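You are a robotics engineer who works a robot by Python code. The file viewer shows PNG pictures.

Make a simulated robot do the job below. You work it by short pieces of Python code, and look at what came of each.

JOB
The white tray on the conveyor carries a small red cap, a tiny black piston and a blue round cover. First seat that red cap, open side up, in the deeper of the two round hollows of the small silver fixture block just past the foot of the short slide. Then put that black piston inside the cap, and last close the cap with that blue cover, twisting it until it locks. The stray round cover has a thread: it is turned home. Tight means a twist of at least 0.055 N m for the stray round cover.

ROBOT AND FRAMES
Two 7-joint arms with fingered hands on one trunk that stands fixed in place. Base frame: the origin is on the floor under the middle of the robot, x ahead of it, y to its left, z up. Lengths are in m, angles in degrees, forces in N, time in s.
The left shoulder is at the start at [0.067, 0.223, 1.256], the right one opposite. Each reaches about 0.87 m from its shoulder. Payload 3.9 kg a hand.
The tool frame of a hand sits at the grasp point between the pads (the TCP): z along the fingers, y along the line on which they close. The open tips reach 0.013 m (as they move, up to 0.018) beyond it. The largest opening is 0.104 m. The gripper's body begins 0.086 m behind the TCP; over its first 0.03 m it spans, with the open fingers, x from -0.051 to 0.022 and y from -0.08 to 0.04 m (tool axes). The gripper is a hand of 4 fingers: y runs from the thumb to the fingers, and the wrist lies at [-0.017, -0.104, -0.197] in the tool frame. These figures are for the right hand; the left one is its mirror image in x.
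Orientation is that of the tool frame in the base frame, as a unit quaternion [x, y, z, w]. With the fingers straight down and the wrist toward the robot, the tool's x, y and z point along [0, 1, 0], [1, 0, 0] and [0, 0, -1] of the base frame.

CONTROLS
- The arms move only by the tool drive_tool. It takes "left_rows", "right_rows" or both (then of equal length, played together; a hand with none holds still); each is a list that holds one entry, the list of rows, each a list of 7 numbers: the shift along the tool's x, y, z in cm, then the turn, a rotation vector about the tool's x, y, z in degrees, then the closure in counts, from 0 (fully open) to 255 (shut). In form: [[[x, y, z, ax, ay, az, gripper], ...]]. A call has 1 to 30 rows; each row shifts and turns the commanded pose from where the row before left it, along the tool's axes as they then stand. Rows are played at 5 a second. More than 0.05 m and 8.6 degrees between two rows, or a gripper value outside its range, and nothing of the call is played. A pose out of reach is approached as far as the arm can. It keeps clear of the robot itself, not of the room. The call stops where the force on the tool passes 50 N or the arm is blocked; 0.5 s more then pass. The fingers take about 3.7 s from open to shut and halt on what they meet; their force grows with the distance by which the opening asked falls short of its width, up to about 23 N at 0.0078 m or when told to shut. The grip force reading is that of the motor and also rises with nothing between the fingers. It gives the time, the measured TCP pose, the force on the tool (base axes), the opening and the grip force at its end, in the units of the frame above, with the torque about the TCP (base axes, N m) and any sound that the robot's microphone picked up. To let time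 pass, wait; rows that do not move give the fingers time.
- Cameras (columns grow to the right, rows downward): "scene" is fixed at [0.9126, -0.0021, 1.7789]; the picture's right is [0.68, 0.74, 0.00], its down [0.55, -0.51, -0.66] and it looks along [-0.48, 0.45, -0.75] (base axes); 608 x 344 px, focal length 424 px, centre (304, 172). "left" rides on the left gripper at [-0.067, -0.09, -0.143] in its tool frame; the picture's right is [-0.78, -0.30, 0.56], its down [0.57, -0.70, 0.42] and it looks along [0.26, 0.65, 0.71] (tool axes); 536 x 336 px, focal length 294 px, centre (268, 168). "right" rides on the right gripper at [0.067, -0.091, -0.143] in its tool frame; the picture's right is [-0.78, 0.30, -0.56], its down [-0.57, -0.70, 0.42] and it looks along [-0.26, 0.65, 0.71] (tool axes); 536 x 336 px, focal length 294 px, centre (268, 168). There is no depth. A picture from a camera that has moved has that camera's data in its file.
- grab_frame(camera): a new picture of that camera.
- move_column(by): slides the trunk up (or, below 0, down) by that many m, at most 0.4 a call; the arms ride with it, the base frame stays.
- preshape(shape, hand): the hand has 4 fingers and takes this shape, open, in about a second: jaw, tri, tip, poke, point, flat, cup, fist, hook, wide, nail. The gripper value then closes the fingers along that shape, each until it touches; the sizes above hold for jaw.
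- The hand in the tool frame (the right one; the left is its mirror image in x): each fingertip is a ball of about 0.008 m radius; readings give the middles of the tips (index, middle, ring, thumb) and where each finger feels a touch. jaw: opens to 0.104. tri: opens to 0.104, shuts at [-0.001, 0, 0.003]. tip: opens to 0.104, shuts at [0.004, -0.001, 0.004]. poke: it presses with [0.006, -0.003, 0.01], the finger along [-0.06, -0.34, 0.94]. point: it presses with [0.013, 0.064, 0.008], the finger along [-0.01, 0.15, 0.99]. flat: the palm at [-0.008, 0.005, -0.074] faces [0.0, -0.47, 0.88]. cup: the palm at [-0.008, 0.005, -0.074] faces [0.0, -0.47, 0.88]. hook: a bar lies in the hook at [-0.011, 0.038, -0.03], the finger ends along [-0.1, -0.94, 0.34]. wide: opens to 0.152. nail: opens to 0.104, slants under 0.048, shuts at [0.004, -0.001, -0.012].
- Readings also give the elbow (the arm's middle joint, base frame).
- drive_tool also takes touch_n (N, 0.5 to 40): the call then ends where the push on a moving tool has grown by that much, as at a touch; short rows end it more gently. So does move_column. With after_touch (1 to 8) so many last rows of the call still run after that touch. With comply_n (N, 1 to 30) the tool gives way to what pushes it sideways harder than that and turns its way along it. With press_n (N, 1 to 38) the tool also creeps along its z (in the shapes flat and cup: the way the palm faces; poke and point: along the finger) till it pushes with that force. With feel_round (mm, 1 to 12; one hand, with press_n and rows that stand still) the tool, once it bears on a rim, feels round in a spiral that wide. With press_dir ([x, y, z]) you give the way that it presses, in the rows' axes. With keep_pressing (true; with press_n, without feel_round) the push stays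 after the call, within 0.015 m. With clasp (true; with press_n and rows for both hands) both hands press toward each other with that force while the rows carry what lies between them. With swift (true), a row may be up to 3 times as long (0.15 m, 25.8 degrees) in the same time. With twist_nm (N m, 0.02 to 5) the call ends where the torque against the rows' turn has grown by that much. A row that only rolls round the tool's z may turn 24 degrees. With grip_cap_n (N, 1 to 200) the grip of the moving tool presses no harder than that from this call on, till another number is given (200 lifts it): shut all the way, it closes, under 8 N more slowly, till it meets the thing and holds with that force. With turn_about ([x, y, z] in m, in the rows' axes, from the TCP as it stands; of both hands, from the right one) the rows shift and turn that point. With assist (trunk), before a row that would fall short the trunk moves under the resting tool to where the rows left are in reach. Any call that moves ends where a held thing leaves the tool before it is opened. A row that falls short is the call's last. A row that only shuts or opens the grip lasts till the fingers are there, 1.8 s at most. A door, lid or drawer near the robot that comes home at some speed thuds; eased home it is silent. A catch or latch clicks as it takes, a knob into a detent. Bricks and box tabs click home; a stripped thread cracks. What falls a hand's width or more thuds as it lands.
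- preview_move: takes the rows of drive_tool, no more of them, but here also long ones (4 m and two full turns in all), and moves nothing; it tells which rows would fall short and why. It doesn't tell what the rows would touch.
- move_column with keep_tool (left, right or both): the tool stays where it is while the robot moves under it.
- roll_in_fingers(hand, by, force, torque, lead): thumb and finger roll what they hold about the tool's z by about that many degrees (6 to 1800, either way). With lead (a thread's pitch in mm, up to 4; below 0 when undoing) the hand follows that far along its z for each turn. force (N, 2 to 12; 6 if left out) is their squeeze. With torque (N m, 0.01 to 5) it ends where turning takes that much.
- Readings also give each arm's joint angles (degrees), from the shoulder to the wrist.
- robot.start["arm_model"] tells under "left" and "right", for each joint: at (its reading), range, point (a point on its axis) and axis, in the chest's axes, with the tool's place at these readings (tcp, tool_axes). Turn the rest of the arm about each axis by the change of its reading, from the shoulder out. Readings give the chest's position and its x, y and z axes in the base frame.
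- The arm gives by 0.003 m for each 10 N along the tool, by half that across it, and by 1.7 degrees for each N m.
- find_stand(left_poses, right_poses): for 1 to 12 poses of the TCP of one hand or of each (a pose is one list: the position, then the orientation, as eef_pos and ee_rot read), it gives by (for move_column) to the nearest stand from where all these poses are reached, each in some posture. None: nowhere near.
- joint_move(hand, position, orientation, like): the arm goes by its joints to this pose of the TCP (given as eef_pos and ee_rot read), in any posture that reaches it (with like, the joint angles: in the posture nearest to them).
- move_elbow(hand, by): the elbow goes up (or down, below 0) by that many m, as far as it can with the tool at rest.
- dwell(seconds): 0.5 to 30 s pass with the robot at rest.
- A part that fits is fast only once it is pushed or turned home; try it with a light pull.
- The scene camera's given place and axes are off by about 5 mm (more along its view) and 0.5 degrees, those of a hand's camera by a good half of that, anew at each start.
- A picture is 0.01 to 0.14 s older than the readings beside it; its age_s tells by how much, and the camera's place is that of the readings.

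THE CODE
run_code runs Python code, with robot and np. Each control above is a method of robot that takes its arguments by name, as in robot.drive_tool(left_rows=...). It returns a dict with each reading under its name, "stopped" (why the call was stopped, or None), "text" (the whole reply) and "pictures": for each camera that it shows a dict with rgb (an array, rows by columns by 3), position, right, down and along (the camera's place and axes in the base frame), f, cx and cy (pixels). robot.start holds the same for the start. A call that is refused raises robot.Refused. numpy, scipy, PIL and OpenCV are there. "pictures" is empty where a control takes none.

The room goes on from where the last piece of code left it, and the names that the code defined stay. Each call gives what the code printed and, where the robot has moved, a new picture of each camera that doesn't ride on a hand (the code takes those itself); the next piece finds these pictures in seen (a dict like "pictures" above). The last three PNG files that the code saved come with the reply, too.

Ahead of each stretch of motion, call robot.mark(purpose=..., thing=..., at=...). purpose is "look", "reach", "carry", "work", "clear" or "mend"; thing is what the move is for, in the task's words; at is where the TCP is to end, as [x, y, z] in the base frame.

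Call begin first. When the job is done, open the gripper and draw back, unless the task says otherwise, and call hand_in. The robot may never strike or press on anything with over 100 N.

Request:
begin()

```text
The code runs in /workdir/runs/start0.
time: 0.0
left_eef_pos: [0.4159, 0.4415, 1.2357]
left_ee_rot: [0.707, 0.707, 0.001, -0.001]
left_contact_force: [0.1, 0.6, 0.5]
left_moment: [-0.02, -0.02, -0.02]
left_finger_gap: 0.1034
left_gripper_force: 0.0
left_shape: jaw
left_fingertips: [[-0.0122, 0.059, 0.004], [0.0104, 0.06, 0.0034], [0.0354, 0.0599, -0.0007], [0.0004, -0.0606, 0.0009]]
left_joint angles: [-7.4, 71.1, 48.1, 128.7, 82.1, -99.7, 22.7]
left_elbow: [0.0669, 0.5032, 1.1807]
right_eef_pos: [0.6061, 0.0027, 1.2307]
right_ee_rot: [0.706, 0.708, 0.0, 0.0]
right_contact_force: [-0.5, 0.5, 0.9]
right_moment: [-0.03, 0.0, 0.02]
right_finger_gap: 0.1036
right_gripper_force: 0.2
right_shape: jaw
right_fingertips: [[0.0123, 0.0589, 0.0032], [-0.011, 0.0601, 0.0042], [-0.0344, 0.0592, -0.0004], [-0.0002, -0.0604, 0.0014]]
right_joint angles: [95.1, 45.4, -60.2, 82.4, -110.7, 87.6, -124.5]
right_elbow: [0.3558, -0.3138, 1.3491]
trunk travel left (down, up): [-0.709, 0.231]
chest position: [-0.0001, -0.0005, 1.256]
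chest axes: [[1.0, 0.0004, -0.0002], [-0.0004, 1.0, -0.0001], [0.0002, 0.0001, 1.0]]
at 0 s; pictures: scene
```

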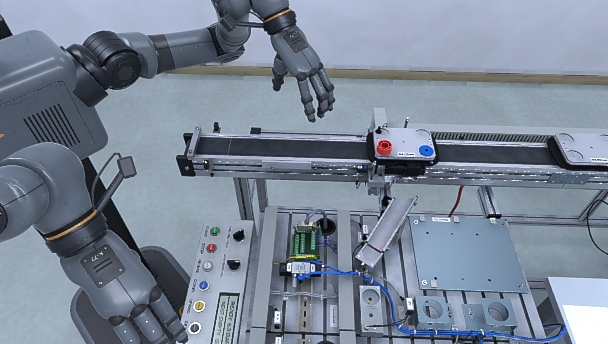

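```python
from PIL import Image
import cv2, json
print(robot.start.keys())
print(robot.start['arm_model'])
P={}
for c in ['scene','left','right']:
    r=robot.grab_frame(camera=c)
    p=r['pictures'][c]; P[c]=p
    print(c,{k:v for k,v in p.items() if k!='rgb'})
Image.fromarray(P['scene']['rgb']).resize((1824,1032),Image.BICUBIC).save('s.png')
Image.fromarray(P['left']['rgb']).resize((1072,672),Image.BICUBIC).save('l.png')
Image.fromarray(P['right']['rgb']).resize((1072,672),Image.BICUBIC).save('r.png')
```

```text
dict_keys(['stopped', 'text', 'time', 'left_eef_pos', 'left_ee_rot', 'left_contact_force', 'left_moment', 'left_finger_gap', 'left_gripper_force', 'left_shape', 'left_fingertips', 'left_joint angles', 'left_elbow', 'right_eef_pos', 'right_ee_rot', 'right_contact_force', 'right_moment', 'right_finger_gap', 'right_gripper_force', 'right_shape', 'right_fingertips', 'right_joint angles', 'right_elbow', 'trunk travel left (down, up)', 'chest position', 'chest axes', 'pictures', 'arm_model'])
{'left': {'at': [-7.41, 71.06, 48.11, 128.75, 82.14, -99.72, 22.74], 'range': [[-66.0, 170.0], [-23.0, 147.0], [-147.0, 147.0], [2.0, 144.0], [-164.0, 164.0], [-115.0, 115.0], [-172.0, 172.0]], 'point': [[0.0698, 0.1534, 0.0001], [0.0671, 0.2228, 0.0003], [0.0605, 0.3048, -0.0275], [0.0672, 0.5039, -0.0738], [0.1473, 0.4892, 0.0046], [0.311, 0.4575, 0.177], [0.3441, 0.4576, 0.133]], 'axis': [[0.0001, -0.9553, -0.2957], [0.9917, 0.0381, -0.1231], [0.076, -0.9445, 0.3197], [0.6687, -0.1896, -0.7189], [-0.6244, 0.3818, -0.6815], [-0.3084, -0.922, -0.234], [-0.6019, -0.0013, 0.7986]], 'slides': [False, False, False, False, False, False, False], 'tcp': [0.4155, 0.441, -0.0196], 'tool_axes': [[-0.0003, 1.0, 0.0014], [1.0, 0.0003, 0.0001], [0.0001, 0.0014, -1.0]]}, 'right': {'at': [95.14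, 45.43, -60.2, 82.43, -110.7, 87.62, -124.55], 'range': [[-66.0, 170.0], [-23.0, 147.0], [-147.0, 147.0], [2.0, 144.0], [-164.0, 164.0], [-115.0, 115.0], [-172.0, 172.0]], 'point': [[0.0698, -0.1537, 0.0001], [0.0902, -0.2166, 0.0214], [0.1664, -0.2538, 0.0401], [0.3548, -0.3141, 0.0921], [0.4313, -0.2405, 0.131], [0.5012, -0.0148, 0.172], [0.5343, -0.0147, 0.128]], 'axis': [[-0.0001, -0.9554, 0.2954], [0.0898, -0.2942, -0.9515], [0.8774, -0.4287, 0.2154], [-0.3122, -0.1693, 0.9348], [0.4767, 0.8233, 0.3083], [-0.6584, 0.5667, -0.4953], [0.6018, 0.001, -0.7987]], 'slides': [False, False, False, False, False, False, False], 'tcp': [0.6056, 0.0022, -0.0246], 'tool_axes': [[-0.001, 1.0, 0.0005], [1.0, 0.001, -0.0001], [-0.0001, 0.0005, -1.0]]}}
scene {'position': array([ 0.9126, -0.0021,  1.7789]), 'right': array([0.677, 0.736, 0.   ]), 'down': array([ 0.554 , -0.5096, -0.6583]), 'along': array([-0.4845,  0.4457, -0.7527]), 'f': 423.8, 'cx': 304.0, 'cy': 172.0, 'age_s': 0.096}
left {'position': array([0.3243, 0.3746, 1.3782]), 'right': array([-0.2948, -0.775 , -0.559 ]), 'down': array([-0.7003,  0.5733, -0.4255]), 'along': array([ 0.6502,  0.266 , -0.7117]), 'f': 294.1, 'cx': 268.0, 'cy': 168.0, 'age_s': 0.035}
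right {'position': array([0.5151, 0.0669, 1.3734]), 'right': array([ 0.2965, -0.7754,  0.5575]), 'down': array([-0.7016, -0.5729, -0.4238]), 'along': array([ 0.6481, -0.2654, -0.7138]), 'f': 294.1, 'cx': 268.0, 'cy': 168.0, 'age_s': 0.041}
at 0 s; pictures: s.png, l.png, r.png
```

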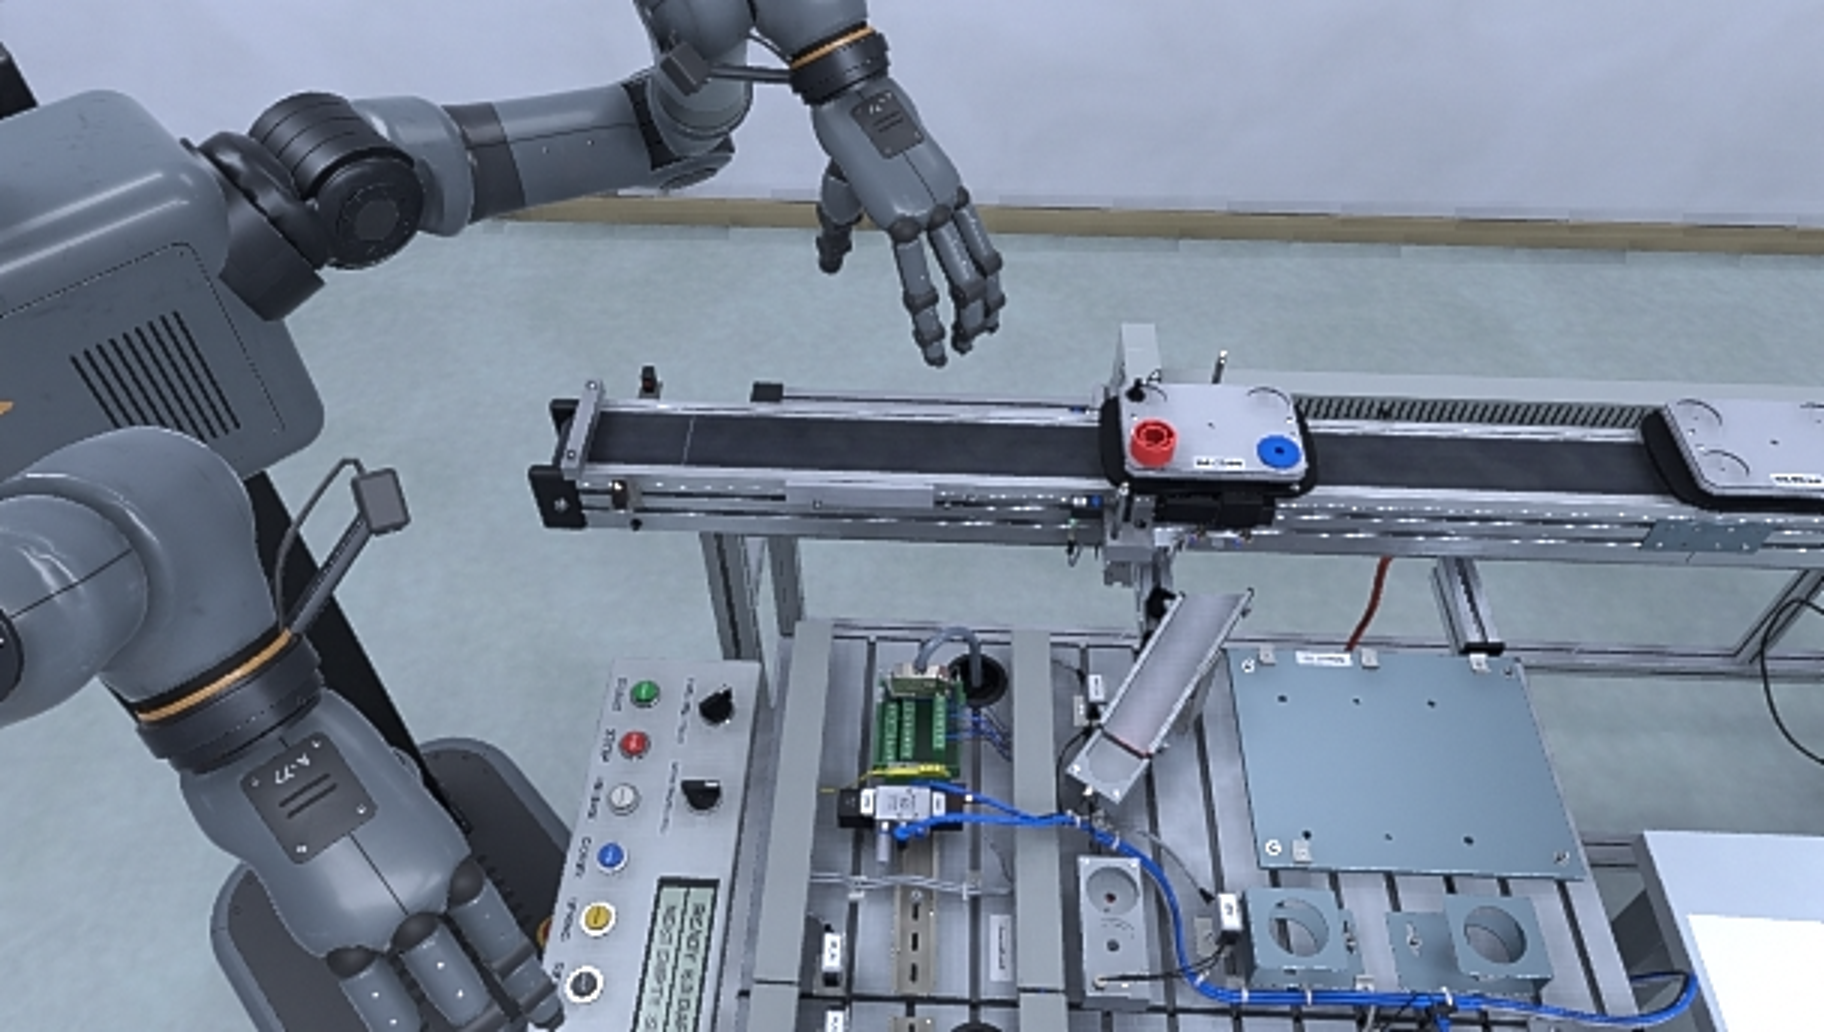

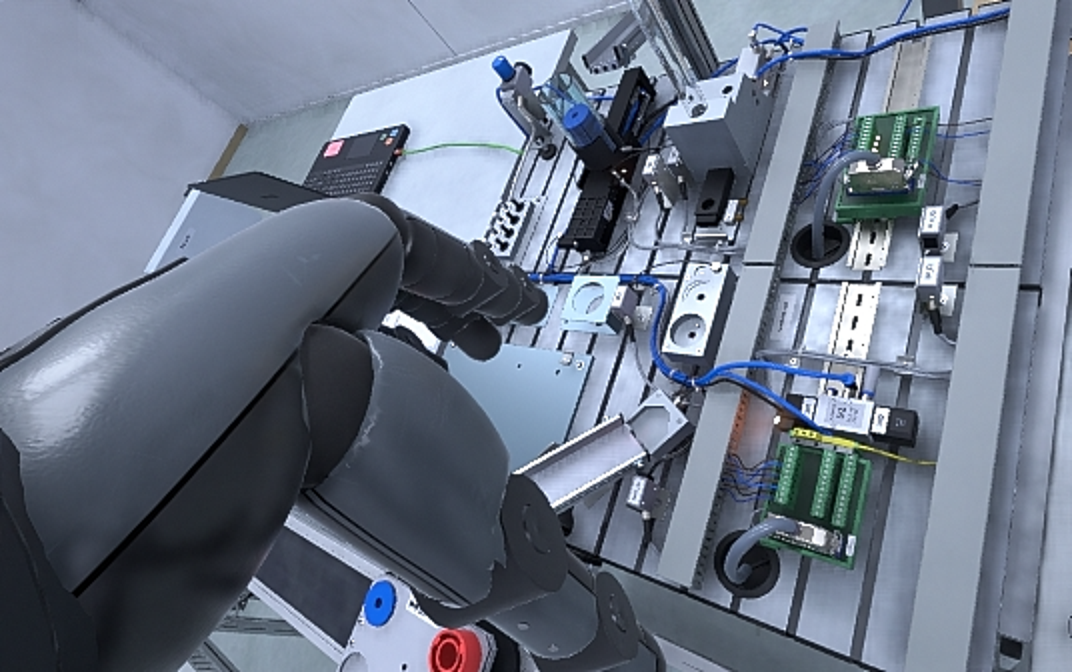

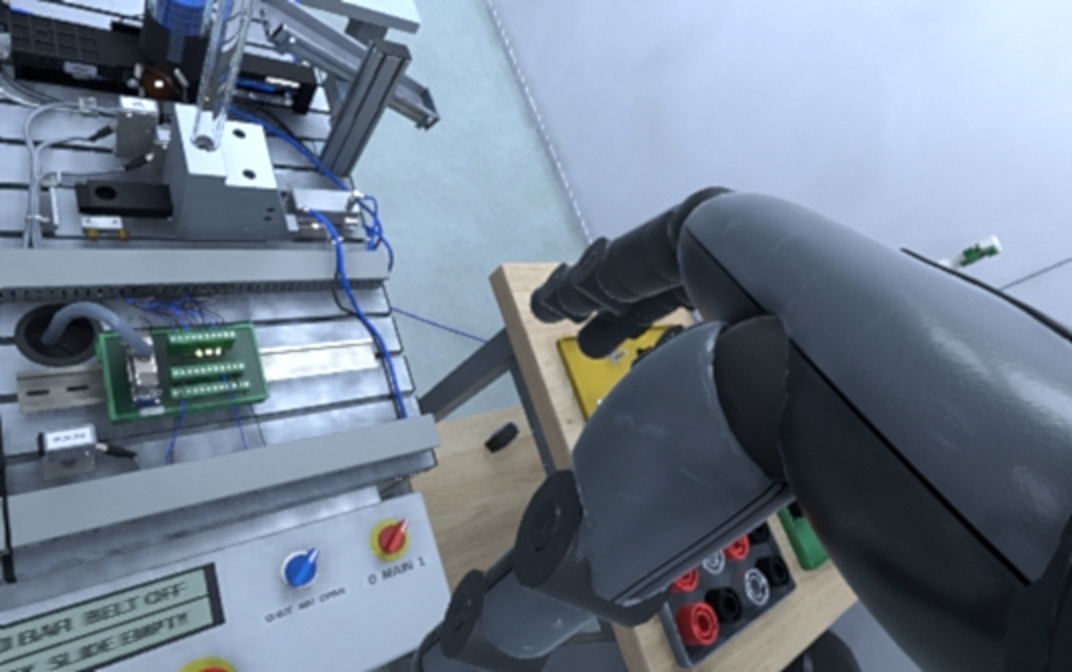

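```python
from scipy.spatial.transform import Rotation as R
from PIL import ImageDraw
def ray(p,u,v):
    d=np.array(p['along'])+np.array(p['right'])*(u-p['cx'])/p['f']+np.array(p['down'])*(v-p['cy'])/p['f']
    return np.array(p['position']),d/np.linalg.norm(d)
def proj(p,X):
    d=np.array(X)-np.array(p['position'])
    z=d@np.array(p['along'])
    return np.array([p['cx']+p['f']*(d@np.array(p['right']))/z,p['cy']+p['f']*(d@np.array(p['down']))/z]).T
def tri(obs):
    A=np.zeros((3,3));b=np.zeros(3)
    for p,u,v in obs:
        o,d=ray(p,u,v);M=np.eye(3)-np.outer(d,d);A+=M;b+=M@o
    X=np.linalg.solve(A,b)
    return X,[np.round(proj(p,X)-[u,v],1) for p,u,v in obs]
def onz(p,u,v,z):
    o,d=ray(p,u,v);return o+d*(z-o[2])/d[2]
def zoom(p,box,s,name,marks=(),step=10):
    rgb=p['rgb'] if isinstance(p,dict) else p
    x0,y0,x1,y1=box
    im=Image.fromarray(np.clip(rgb,0,255).astype(np.uint8)).crop(box).resize(((x1-x0)*s,(y1-y0)*s),Image.BICUBIC)
    d=ImageDraw.Draw(im)
    for x in range((x0//step+1)*step,x1,step):
        d.line([((x-x0)*s,0),((x-x0)*s,8)],fill=(255,255,0));d.text(((x-x0)*s+2,8),str(x),fill=(255,255,0))
    for y in range((y0//step+1)*step,y1,step):
        d.line([(0,(y-y0)*s),(8,(y-y0)*s)],fill=(255,255,0));d.text((10,(y-y0)*s-5),str(y),fill=(255,255,0))
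    for m in marks:
        x,y=(m[0]-x0)*s,(m[1]-y0)*s
        d.ellipse([x-1.5,y-1.5,x+1.5,y+1.5],fill=(0,255,0))
    im.save(name);return im
def avg(c,n=6):
    ps=[robot.grab_frame(camera=c)['pictures'][c] for i in range(n)]
    p=dict(ps[0]);p['rgb']=np.mean([q['rgb'].astype(float) for q in ps],axis=0).round().astype(np.uint8);return p
S0=avg('scene');L0=avg('left')
zoom(S0,(360,110,450,170),14,'a.png');zoom(S0,(340,270,420,344),14,'b.png');zoom(L0,(310,110,390,200),12,'c.png')
```

```text
at 0 s; pictures: a.png, b.png, c.png
```

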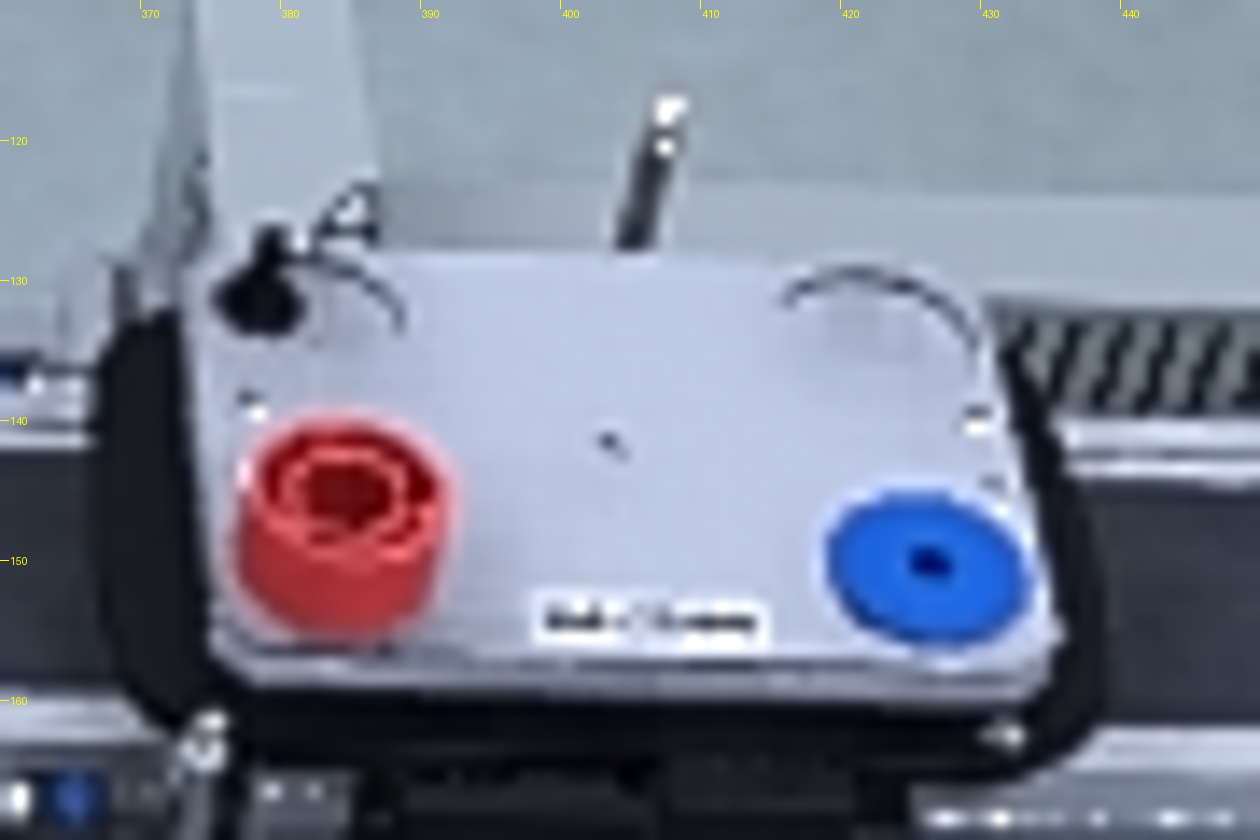

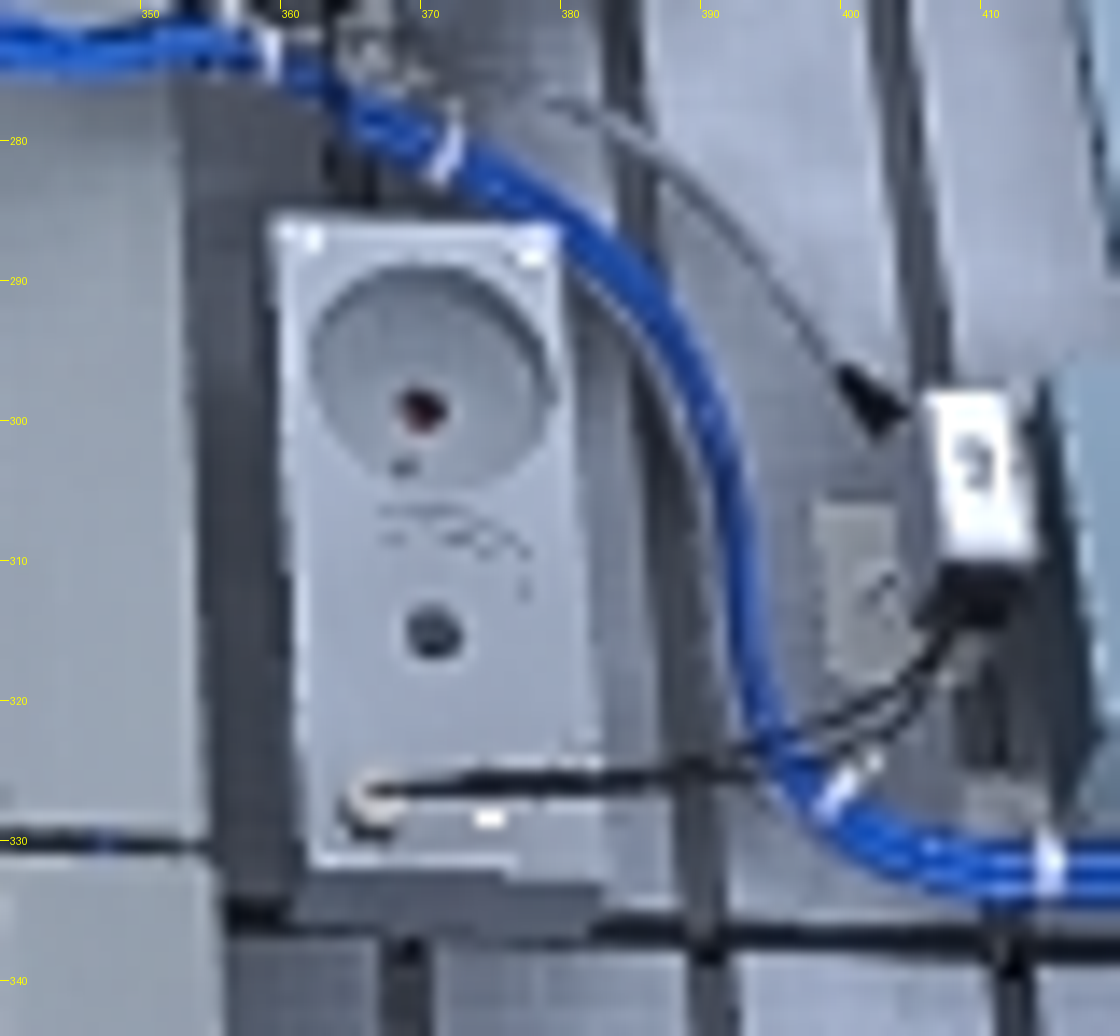

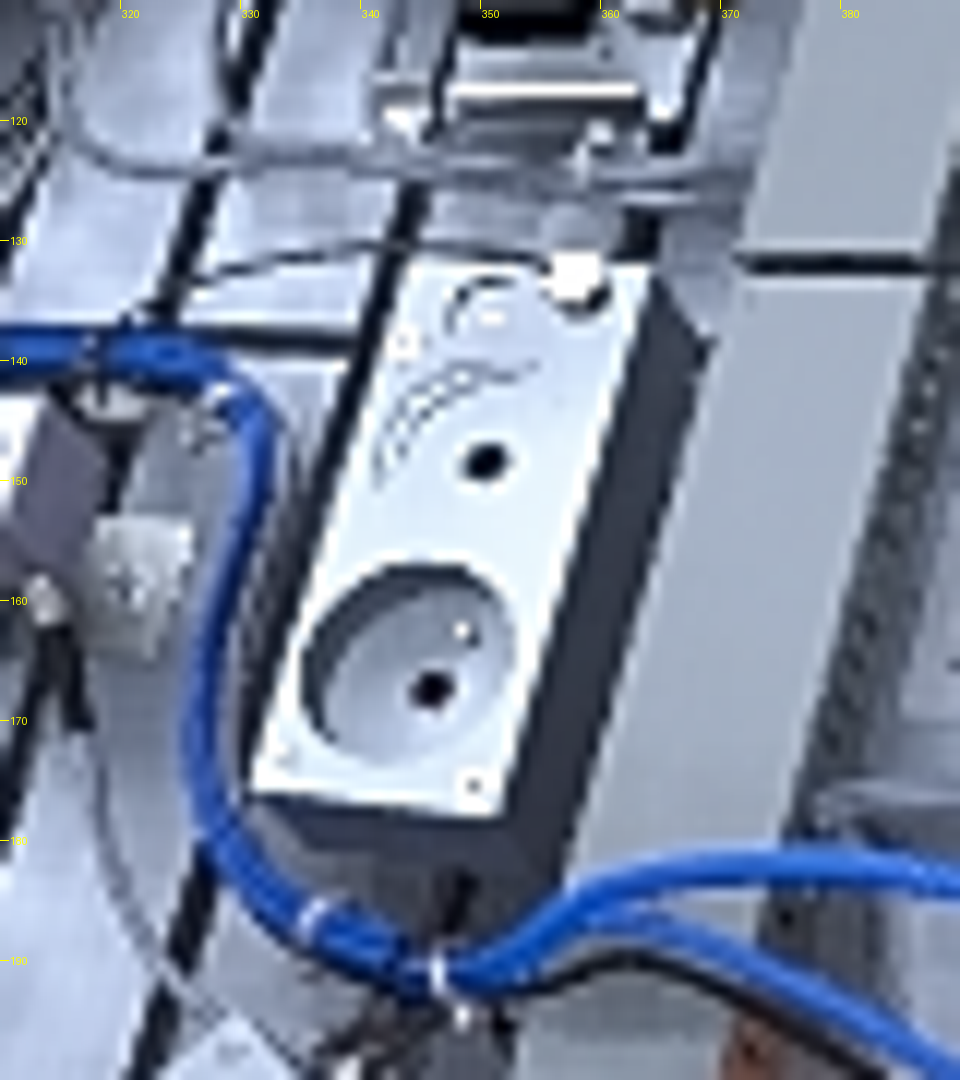

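```python
zoom(L0,(160,280,260,336),12,'a.png')
print('deep hole',tri([(S0,370.1,299.2),(L0,346.0,167.4)]))
print('shallow hole',tri([(S0,371.0,315.2),(L0,350.3,148.4)]))
print('corner1',tri([(S0,359.3,285.6),(L0,351.6,178.0)]))
print('corner2',tri([(S0,380,286.0),(L0,330.7,176.0)]))
print('corner3',tri([(S0,362,332),(L0,364.3,132)]))
print('pin',tri([(S0,368.9,303.2),(L0,349.0,163)]))
print('rim',tri([(S0,370.8,296.9),(L0,344.0,165.3)]))
```

```text
deep hole (array([0.697876  , 0.41190203, 0.81723623]), [array([ 0.6, -0.3]), array([ 0.7, -0.1])])
shallow hole (array([0.72720617, 0.38036663, 0.82623024]), [array([ 0.6, -0.3]), array([ 0.7, -0.1])])
corner1 (array([0.65994639, 0.41358099, 0.82928036]), [array([ 0.6, -0.3]), array([ 0.8, -0.1])])
corner2 (array([0.69417392, 0.44935297, 0.82889851]), [array([ 0.5, -0.3]), array([ 0.6, -0.1])])
corner3 (array([0.73990645, 0.33537134, 0.82917394]), [array([ 0.7, -0.3]), array([ 0.8, -0.1])])
pin (array([0.70268554, 0.40150025, 0.81810477]), [array([ 0.5, -0.2]), array([ 0.5, -0.1])])
rim (array([0.69770913, 0.41231693, 0.82879022]), [array([ 0.5, -0.3]), array([ 0.7, -0.1])])
at 0 s; pictures: a.png
```

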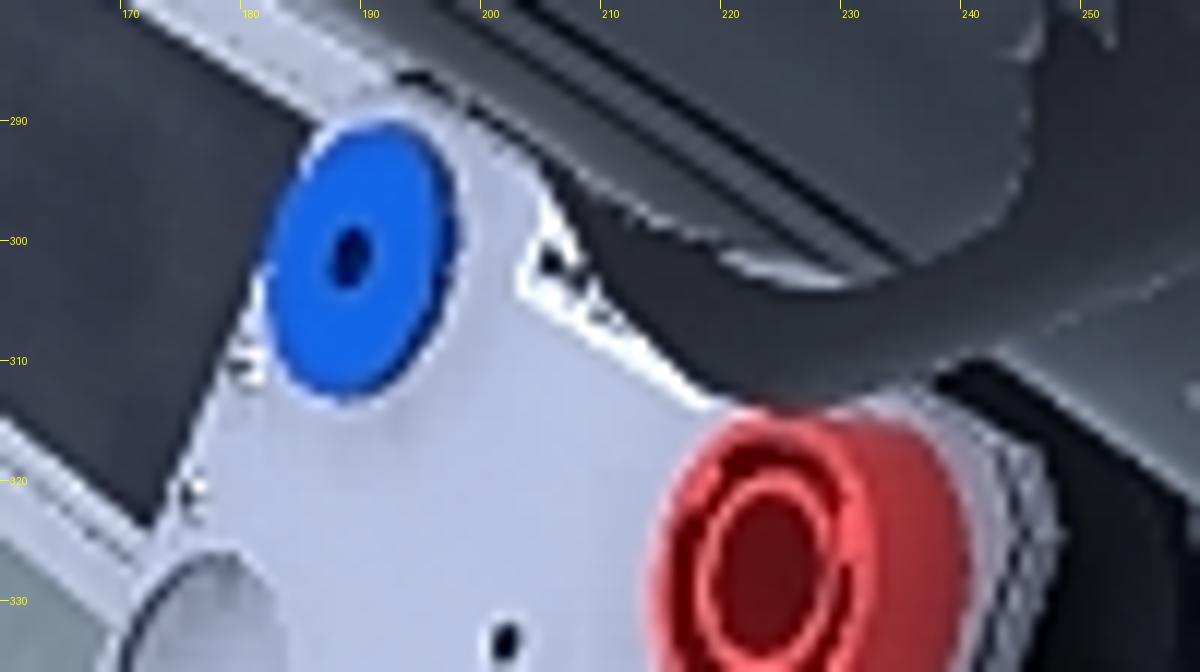

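```python
print('cover',tri([(S0,426.4,150.1),(L0,189.2,301.4)]))
print('tray hole',tri([(S0,403.4,141.5),(L0,202.1,333.4)]))
print('cap top',tri([(S0,384.9,144.7),(L0,223.3,327.5)]))
for z in [0.97,0.98,0.99]:
    print(z,'piston',onz(S0,378.5,131.5,z),onz(S0,379.5,126.5,z+0.02))
X=tri([(S0,426.4,150.1),(L0,189.2,301.4)])[0]
print('cover d',np.linalg.norm(onz(S0,419,150.1,X[2])-onz(S0,433.6,150.1,X[2])))
X=tri([(S0,384.9,144.7),(L0,223.3,327.5)])[0]
print('cap d',np.linalg.norm(onz(S0,377.6,144.7,X[2])-onz(S0,392.2,144.7,X[2])))
print('hollow d',np.linalg.norm(onz(S0,362,296.9,.829)-onz(S0,379.5,296.9,.829)))
print('piston d',np.linalg.norm(onz(S0,375.3,131.5,.98)-onz(S0,381.8,131.5,.98)))
zoom(S0,(330,90,470,290),6,'a.png')
```

```text
cover (array([0.55104069, 0.77801473, 0.96153861]), [array([ 0.3, -0.4]), array([ 0.6, -0.1])])
tray hole (array([0.48758523, 0.75997402, 0.95945165]), [array([ 0.2, -0.3]), array([ 0.5, -0.1])])
cap top (array([0.47123052, 0.697698  , 0.97761926]), [array([ 0.3, -0.4]), array([ 0.7, -0.2])])
0.97 piston [0.4219148  0.72939278 0.97      ] [0.42288481 0.72839391 0.99      ]
0.98 piston [0.42798088 0.72034972 0.98      ] [0.42909238 0.71913426 1.        ]
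0.99 piston [0.43404696 0.71130667 0.99      ] [0.43529995 0.70987461 1.01      ]
cover d 0.039180917180455715
cap d 0.038863667712119354
hollow d 0.04143269632720293
piston d 0.01776369057278282
at 0 s; pictures: a.png
```

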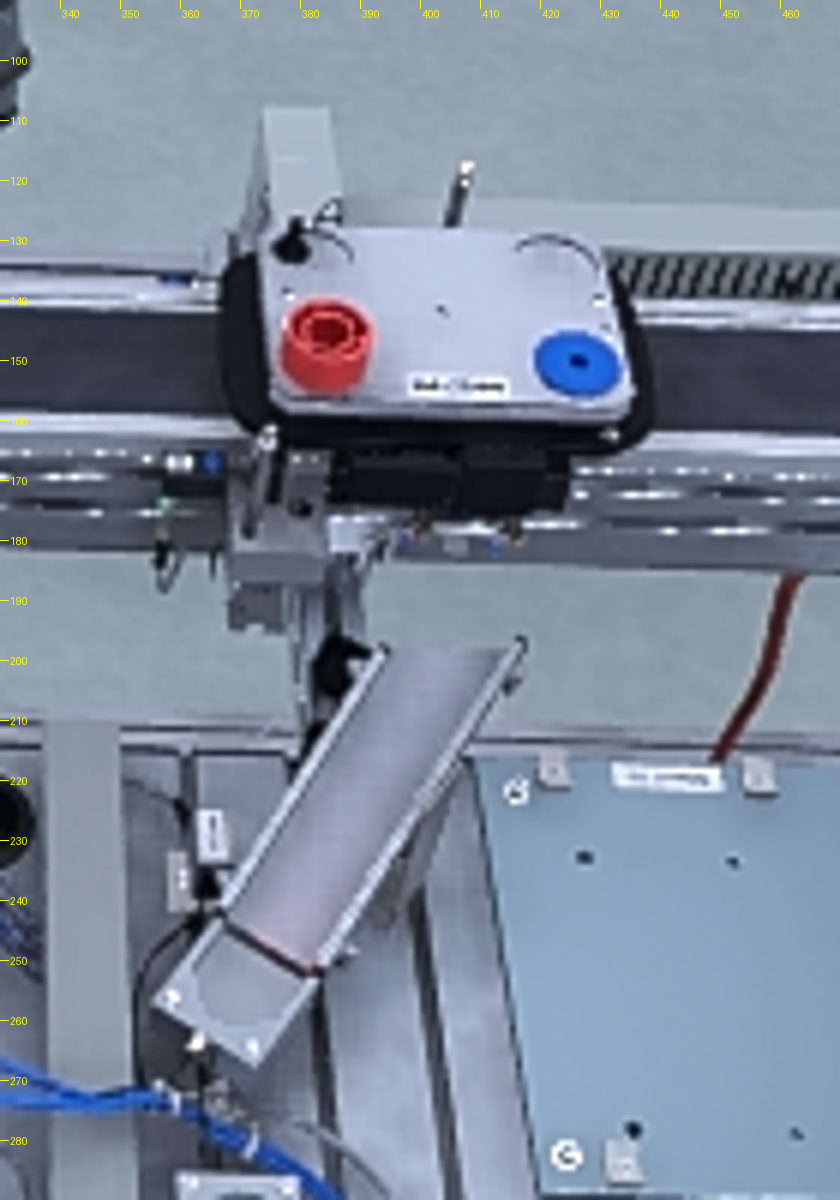

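```python
def Rpsi(psi):
    a=np.radians(psi)
    return R.from_matrix(np.array([[-np.sin(a),np.cos(a),0],[np.cos(a),np.sin(a),0],[0,0,-1]]).T)
def pose(p,psi): return list(map(float,p))+list(map(float,Rpsi(psi).as_quat()))
AM=robot.start['arm_model']
def fk(h,q,chest_z=1.256,full=False):
    m=AM[h];Rr=np.eye(3);t=np.zeros(3);pts=[]
    for i in range(7):
        p=np.array(m['point'][i]);a=np.array(m['axis'][i]);a=a/np.linalg.norm(a)
        pts.append(Rr@p+t+[0,0,chest_z])
        Ri=R.from_rotvec(a*np.radians(q[i]-m['at'][i])).as_matrix()
        t=t+Rr@(p-Ri@p);Rr=Rr@Ri
    pos=Rr@np.array(m['tcp'])+t+[0,0,chest_z];Rt=Rr@np.array(m['tool_axes']).T
    return (pos,Rt,pts) if full else (pos,Rt)
from scipy.optimize import least_squares
def ik(h,p,Rt,q0,cz):
    rg=np.array(AM[h]['range'])
    def f(q):
        a,b=fk(h,q,cz)
        return np.r_[(a-p)*1000,R.from_matrix(b@Rt.T).as_rotvec()*200,(q-q0)*0.002]
    s=least_squares(f,np.clip(q0,rg[:,0]+1,rg[:,1]-1),bounds=(rg[:,0],rg[:,1]))
    return s.x,np.linalg.norm(s.fun[:6])
T={'cap':[.471,.698,.977],'piston':[.415,.739,.975],'cover':[.551,.778,.965],'fix':[.698,.412,.842]}
q0=np.array(AM['left']['at'])
for cz in [1.256,1.15,1.05]:
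  for k,p in T.items():
    for psi in [20,46,70]:
        q,e=ik('left',np.array(p),Rpsi(psi).as_matrix(),q0,cz)
        print(cz,k,psi,q.round(0),round(e,1))
for psi in [20,35,46,60]:
    print(psi,robot.find_stand(left_poses=[pose(p,psi) for p in T.values()])['text'])
for psi in [0,20,46,70,90]:
    print('R',psi,robot.find_stand(right_poses=[pose(T['fix'],psi)])['text'])
print('duct',tri([(S0,355.3,330.6),(L0,371.2,131.8)]))
print('hose tie',tri([(S0,371.9,280.7),(L0,336.3,186)]),tri([(S0,400,326.5),(L0,328.2,143)]))
```

```text
1.256 cap 20 [ -5.  62.  22.  82.  59. -63.   1.] 0.0
1.256 cap 46 [ -6.  61.  17.  87.  39. -67.  36.] 0.0
1.256 cap 70 [ -1.  61.   9.  86.  28. -78.  63.] 0.0
1.256 piston 20 [-11.  61.  31.  79.  64. -64.  -9.] 0.0
1.256 piston 46 [-14.  60.  26.  86.  43. -65.  28.] 0.0
1.256 piston 70 [-10.  61.  19.  86.  31. -74.  58.] 0.0
1.256 cover 20 [ 48.  68. -35.  21.  92. -49. -28.] 8.7
1.256 cover 46 [ 35.  61.  -6.  36.  45. -54.  16.] 0.0
1.256 cover 70 [ 39.  60. -15.  34.  31. -59.  49.] 0.0
1.256 fix 20 [ 30.  31. -15.  62.  18. -55.  32.] 0.0
1.256 fix 46 [ 35.  30. -22.  56.   6. -65.  65.] 0.0
1.256 fix 70 [ 44.  27. -30.  43.   7. -75.  89.] 0.0
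1.15 cap 20 [ -4.  71.  28.  84.  65. -73.   3.] 0.0
1.15 cap 46 [ -6.  71.  23.  90.  49. -76.  37.] 0.0
1.15 cap 70 [  0.  73.  13.  90.  39. -86.  63.] 0.0
1.15 piston 20 [-11.  69.  38.  81.  68. -74.  -5.] 0.0
1.15 piston 46 [-14.  69.  34.  89.  51. -75.  29.] 0.0
1.15 piston 70 [-12.  72.  26.  90.  41. -83.  57.] 0.0
1.15 cover 20 [ 60.  74. -42.  21.  92. -59. -25.] 2.6
1.15 cover 46 [ 38.  68.  -4.  44.  45. -66.  17.] 0.0
1.15 cover 70 [ 42.  66. -12.  42.  32. -72.  46.] 0.0
1.15 fix 20 [ 32.  39. -14.  76.  24. -69.  33.] 0.0
1.15 fix 46 [ 37.  36. -20.  71.  12. -79.  62.] 0.0
1.15 fix 70 [ 44.  33. -26.  60.   9. -90.  84.] 0.0
1.05 cap 20 [  1.  81.  29.  81.  72. -81.   4.] 0.0
1.05 cap 46 [ -3.  83.  25.  87.  59. -82.  36.] 0.0
1.05 cap 70 [  5.  86.  14.  87.  51. -92.  61.] 0.0
1.05 piston 20 [ -7.  79.  41.  77.  72. -83.  -4.] 0.0
1.05 piston 46 [-12.  79.  39.  86.  58. -83.  27.] 0.0
1.05 piston 70 [-11.  83.  31.  87.  51. -90.  55.] 0.0
1.05 cover 20 [ 73.  78. -53.  21.  92. -66. -23.] 7.5
1.05 cover 46 [ 54.  73. -11.  38.  46. -73.  13.] 0.0
1.05 cover 70 [ 58.  70. -19.  36.  34. -78.  40.] 0.0
1.05 fix 20 [ 38.  45. -14.  81.  31. -80.  34.] 0.0
1.05 fix 46 [ 43.  42. -19.  77.  19. -90.  59.] 0.0
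1.05 fix 70 [  50.   38.  -24.   67.   13. -100.   80.] 0.0
20 by: None
35 by: None
46 by: None
60 by: None
R 0 by: None
R 20 by: None
R 46 by: None
R 70 by: None
R 90 by: None
duct (array([0.72790453, 0.32493289, 0.83196818]), [array([ 0.4, -0.2]), array([ 0.5, -0.1])])
hose tie (array([0.66975823, 0.45050517, 0.82017323]), [array([ 0.8, -0.4]), array([ 1. , -0.1])]) (array([0.78749189, 0.41481168, 0.81335446]), [array([ 0.7, -0.4]), array([ 0.8, -0.1])])
at 0 s; pictures: scene
```

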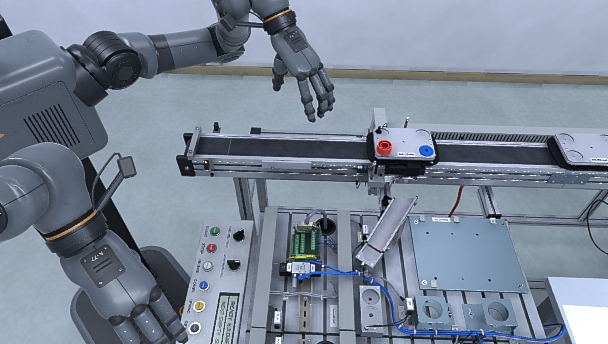

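```python
st=robot.start
def cur(h='left'):
    return np.array(st[h+'_eef_pos']),R.from_quat(st[h+'_ee_rot'])
def rows_from(poses,p0,R0):
    rows=[]
    for p,Rr,g in poses:
        d=R0.inv().apply(np.array(p)-p0)*100;a=(R0.inv()*Rr).as_rotvec(degrees=True)
        rows.append([*map(float,d),*map(float,a),float(g)]);p0=np.array(p);R0=Rr
    return rows
for k,p in T.items():
    print(k,[(psi,robot.find_stand(left_poses=[pose(p,psi)])['text']) for psi in [0,20,46,70]])
for k,p in T.items():
    print(k,robot.preview_move(left_rows=[rows_from([(p,Rpsi(46),0)],*cur())])['text'])
```

```text
cap [(0, 'by: -0.1'), (20, 'by: -0.1'), (46, 'by: -0.1'), (70, 'by: -0.1')]
piston [(0, 'by: -0.1'), (20, 'by: -0.1'), (46, 'by: -0.1'), (70, 'by: -0.1')]
cover [(0, 'by: None'), (20, 'by: None'), (46, 'by: None'), (70, 'by: None')]
fix [(0, 'by: -0.2'), (20, 'by: -0.2'), (46, 'by: -0.2'), (70, 'by: -0.2')]
cap every row is in reach
left fingertips at the last pose, as now bent (base frame): [[0.52, 0.731, 0.974], [0.504, 0.748, 0.973], [0.487, 0.765, 0.977], [0.429, 0.654, 0.976]]
piston every row is in reach
left fingertips at the last pose, as now bent (base frame): [[0.464, 0.772, 0.972], [0.448, 0.789, 0.971], [0.431, 0.806, 0.975], [0.373, 0.695, 0.974]]
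cover every row is in reach
left fingertips at the last pose, as now bent (base frame): [[0.6, 0.811, 0.962], [0.584, 0.828, 0.961], [0.567, 0.845, 0.965], [0.509, 0.734, 0.964]]
fix every row is in reach
left fingertips at the last pose, as now bent (base frame): [[0.747, 0.445, 0.839], [0.732, 0.462, 0.838], [0.714, 0.479, 0.842], [0.656, 0.368, 0.841]]
at 0 s; pictures: scene
```

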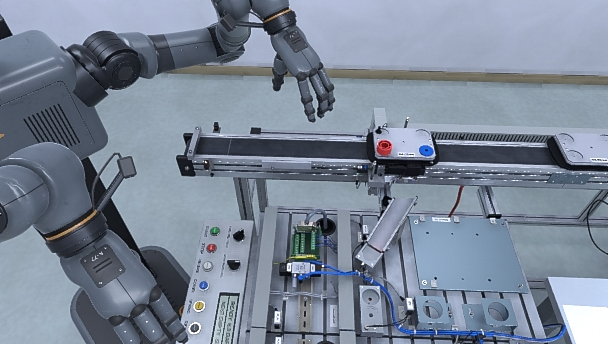

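```python
from scipy.interpolate import PchipInterpolator, CubicSpline
from scipy.spatial.transform import Slerp
from math import comb
G=0.0
def show(r,keys=('time','stopped','left_eef_pos','left_ee_rot','left_contact_force','left_moment','left_finger_gap','left_gripper_force','left_fingertips','left_joint angles')):
    print('\n'.join(l for l in r['text'].split('\n') if not l.startswith('right_') and not l.startswith('chest axes')))
def drive(rows,quiet=False,**kw):
    global st,G
    st=robot.drive_tool(left_rows=[rows],**kw);G=rows[-1][6]
    if not quiet: show(st)
    return st
def bez(ctrl,R1,g1,vmax=0.04,nmin=3,p0=None,R0=None):
    if p0 is None: p0,R0=cur()
    C=np.array([p0]+[np.array(c,float) for c in ctrl]);m=len(C)-1
    u=np.linspace(0,1,400)
    B=sum(comb(m,i)*((1-u)**(m-i)*u**i)[:,None]*C[i] for i in range(m+1))
    s=np.r_[0,np.cumsum(np.linalg.norm(np.diff(B,axis=0),axis=1))]+u*1e-9
    ang=(R0.inv()*R1).magnitude()*180/np.pi
    n=int(max(nmin,np.ceil(1.5*s[-1]/vmax),np.ceil(1.5*ang/8)))
    t=np.arange(1,n+1)/n;e=3*t**2-2*t**3
    sl=Slerp([0,1],R.concatenate([R0,R1]))
    ps=[(np.array([np.interp(x*s[-1],s,B[:,j]) for j in range(3)]),sl(min(1,x)),G+(g1-G)*min(1,tt*1.2)) for x,tt in zip(e,t)]
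    return rows_from(ps,p0,R0)
def gw(w): return float(np.clip(255*(1-w/0.104),0,255))
def big(p,name,s=2): Image.fromarray(p['rgb']).resize((p['rgb'].shape[1]*s,p['rgb'].shape[0]*s),Image.BICUBIC).save(name)
robot.mark(purpose='reach',thing='small red cap',at=[0.471,0.698,0.978])
st=robot.preshape(shape='tri',hand='left');show(st)
rows=bez([[.46,.66,1.19],[.471,.698,1.03]],Rpsi(46),gw(0.07))
print(len(rows),robot.preview_move(left_rows=[rows])['text'])
drive(rows)
L1=avg('left');st1=st;S1=avg('scene');big(L1,'l.png',3)
```

```text
time: 0.9
left_eef_pos: [0.4161, 0.4414, 1.2357]
left_ee_rot: [0.707, 0.707, 0.001, -0.001]
left_contact_force: [-0.7, 0.0, -0.9]
left_moment: [0.02, -0.01, 0.02]
left_finger_gap: 0.1035
left_gripper_force: 0.0
left_shape: tri
left_fingertips: [[-0.0122, 0.059, 0.004], [0.0104, 0.06, 0.0034], [0.0298, -0.0079, -0.0489], [0.0004, -0.0606, 0.0009]]
left_joint angles: [-7.4, 71.1, 48.1, 128.7, 82.1, -99.7, 22.7]
left_elbow: [0.0669, 0.5032, 1.1807]
trunk travel left (down, up): [-0.709, 0.231]
chest position: [-0.0002, -0.0005, 1.256]
14 every row is in reach
left fingertips at the last pose, as now bent (base frame): [[0.52, 0.731, 1.027], [0.504, 0.748, 1.026], [0.443, 0.712, 1.079], [0.429, 0.654, 1.029]]
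time: 4.3
left_eef_pos: [0.4706, 0.6964, 1.0306]
left_ee_rot: [0.373, 0.928, -0.002, 0.001]
left_contact_force: [0.0, -0.3, 0.0]
left_moment: [0.01, 0.0, -0.05]
left_finger_gap: 0.07
left_gripper_force: 0.0
left_shape: tri
left_fingertips: [[-0.0102, 0.0416, 0.0039], [0.0106, 0.0426, 0.0047], [0.0303, -0.0071, -0.0543], [0.0005, -0.0443, 0.0029]]
left_joint angles: [-6.6, 66.4, 19.8, 89.8, 44.5, -71.9, 37.3]
left_elbow: [0.0742, 0.4928, 1.1442]
left joints allow a turn about the tool's z of: [80.0, -110.0]
trunk travel left (down, up): [-0.709, 0.231]
chest position: [-0.0002, -0.0005, 1.2558]
at 4 s; pictures: scene, l.png
```

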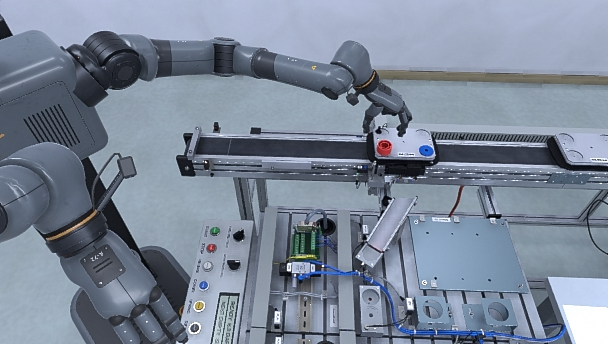

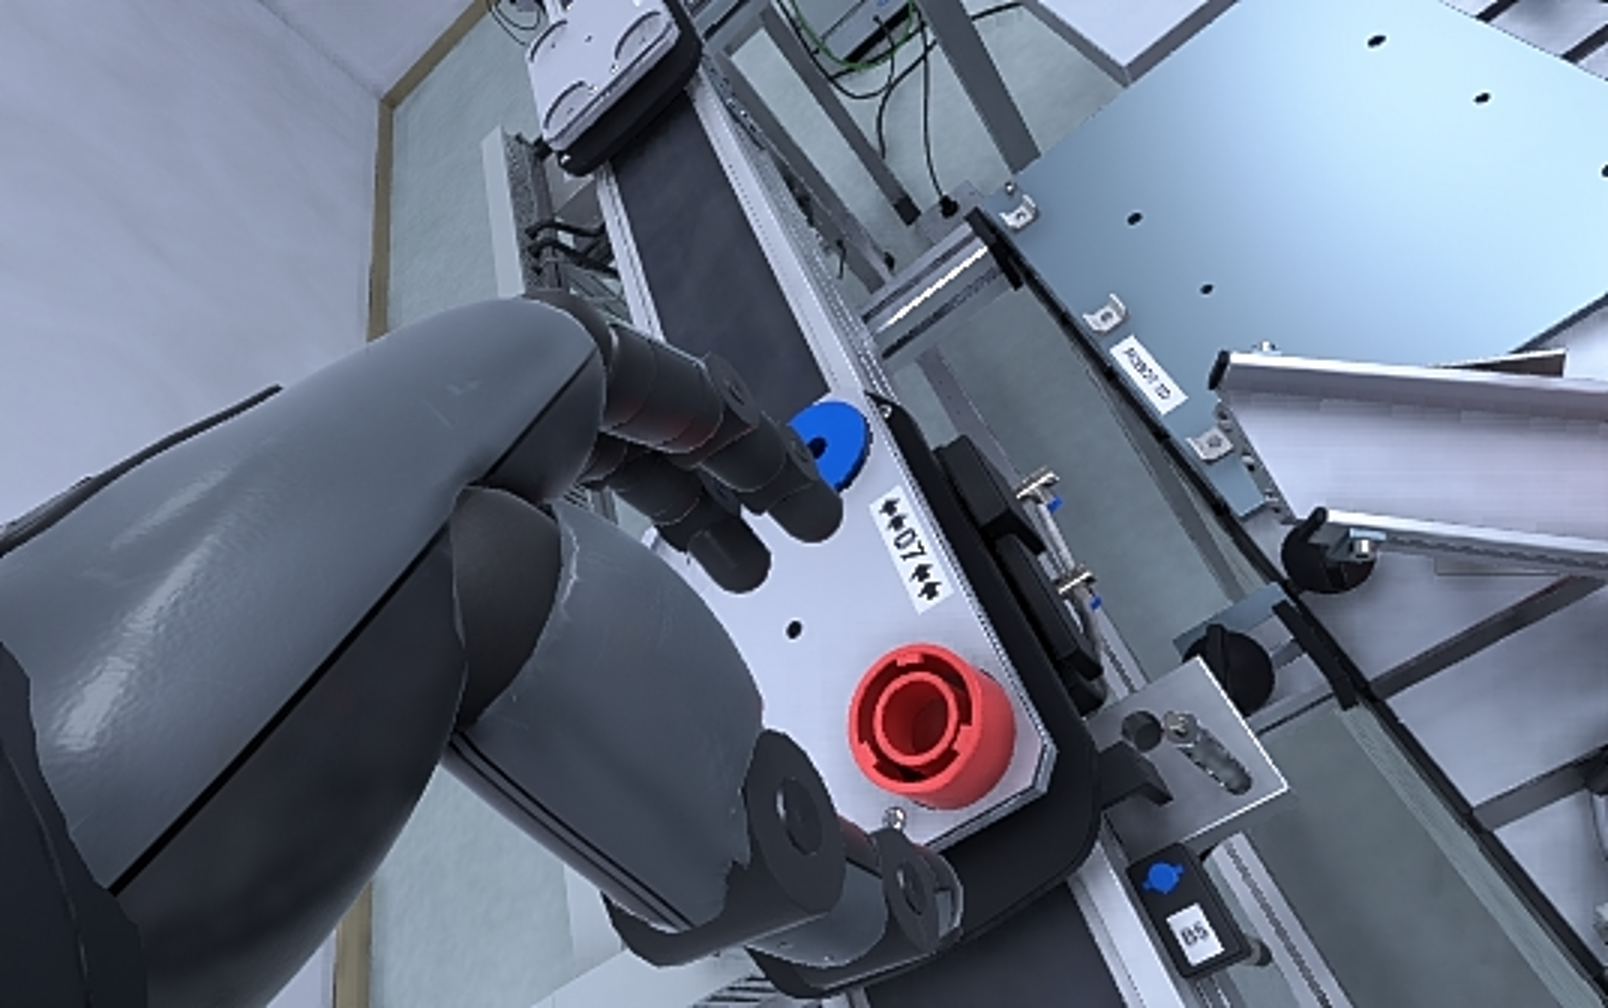

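```python
zoom(L1,(255,200,365,290),10,'a.png');zoom(L1,(220,120,320,220),10,'b.png');zoom(S1,(350,90,450,170),11,'c.png')
print({k:v for k,v in L1.items() if k!='rgb'})
```

```text
{'position': array([0.4558, 0.5853, 1.1733]), 'right': array([ 0.3522, -0.7535, -0.555 ]), 'down': array([-0.8997, -0.1095, -0.4224]), 'along': array([ 0.2575,  0.6482, -0.7167]), 'f': 294.1, 'cx': 268.0, 'cy': 168.0, 'age_s': 0.04}
at 4 s; pictures: a.png, b.png, c.png
```

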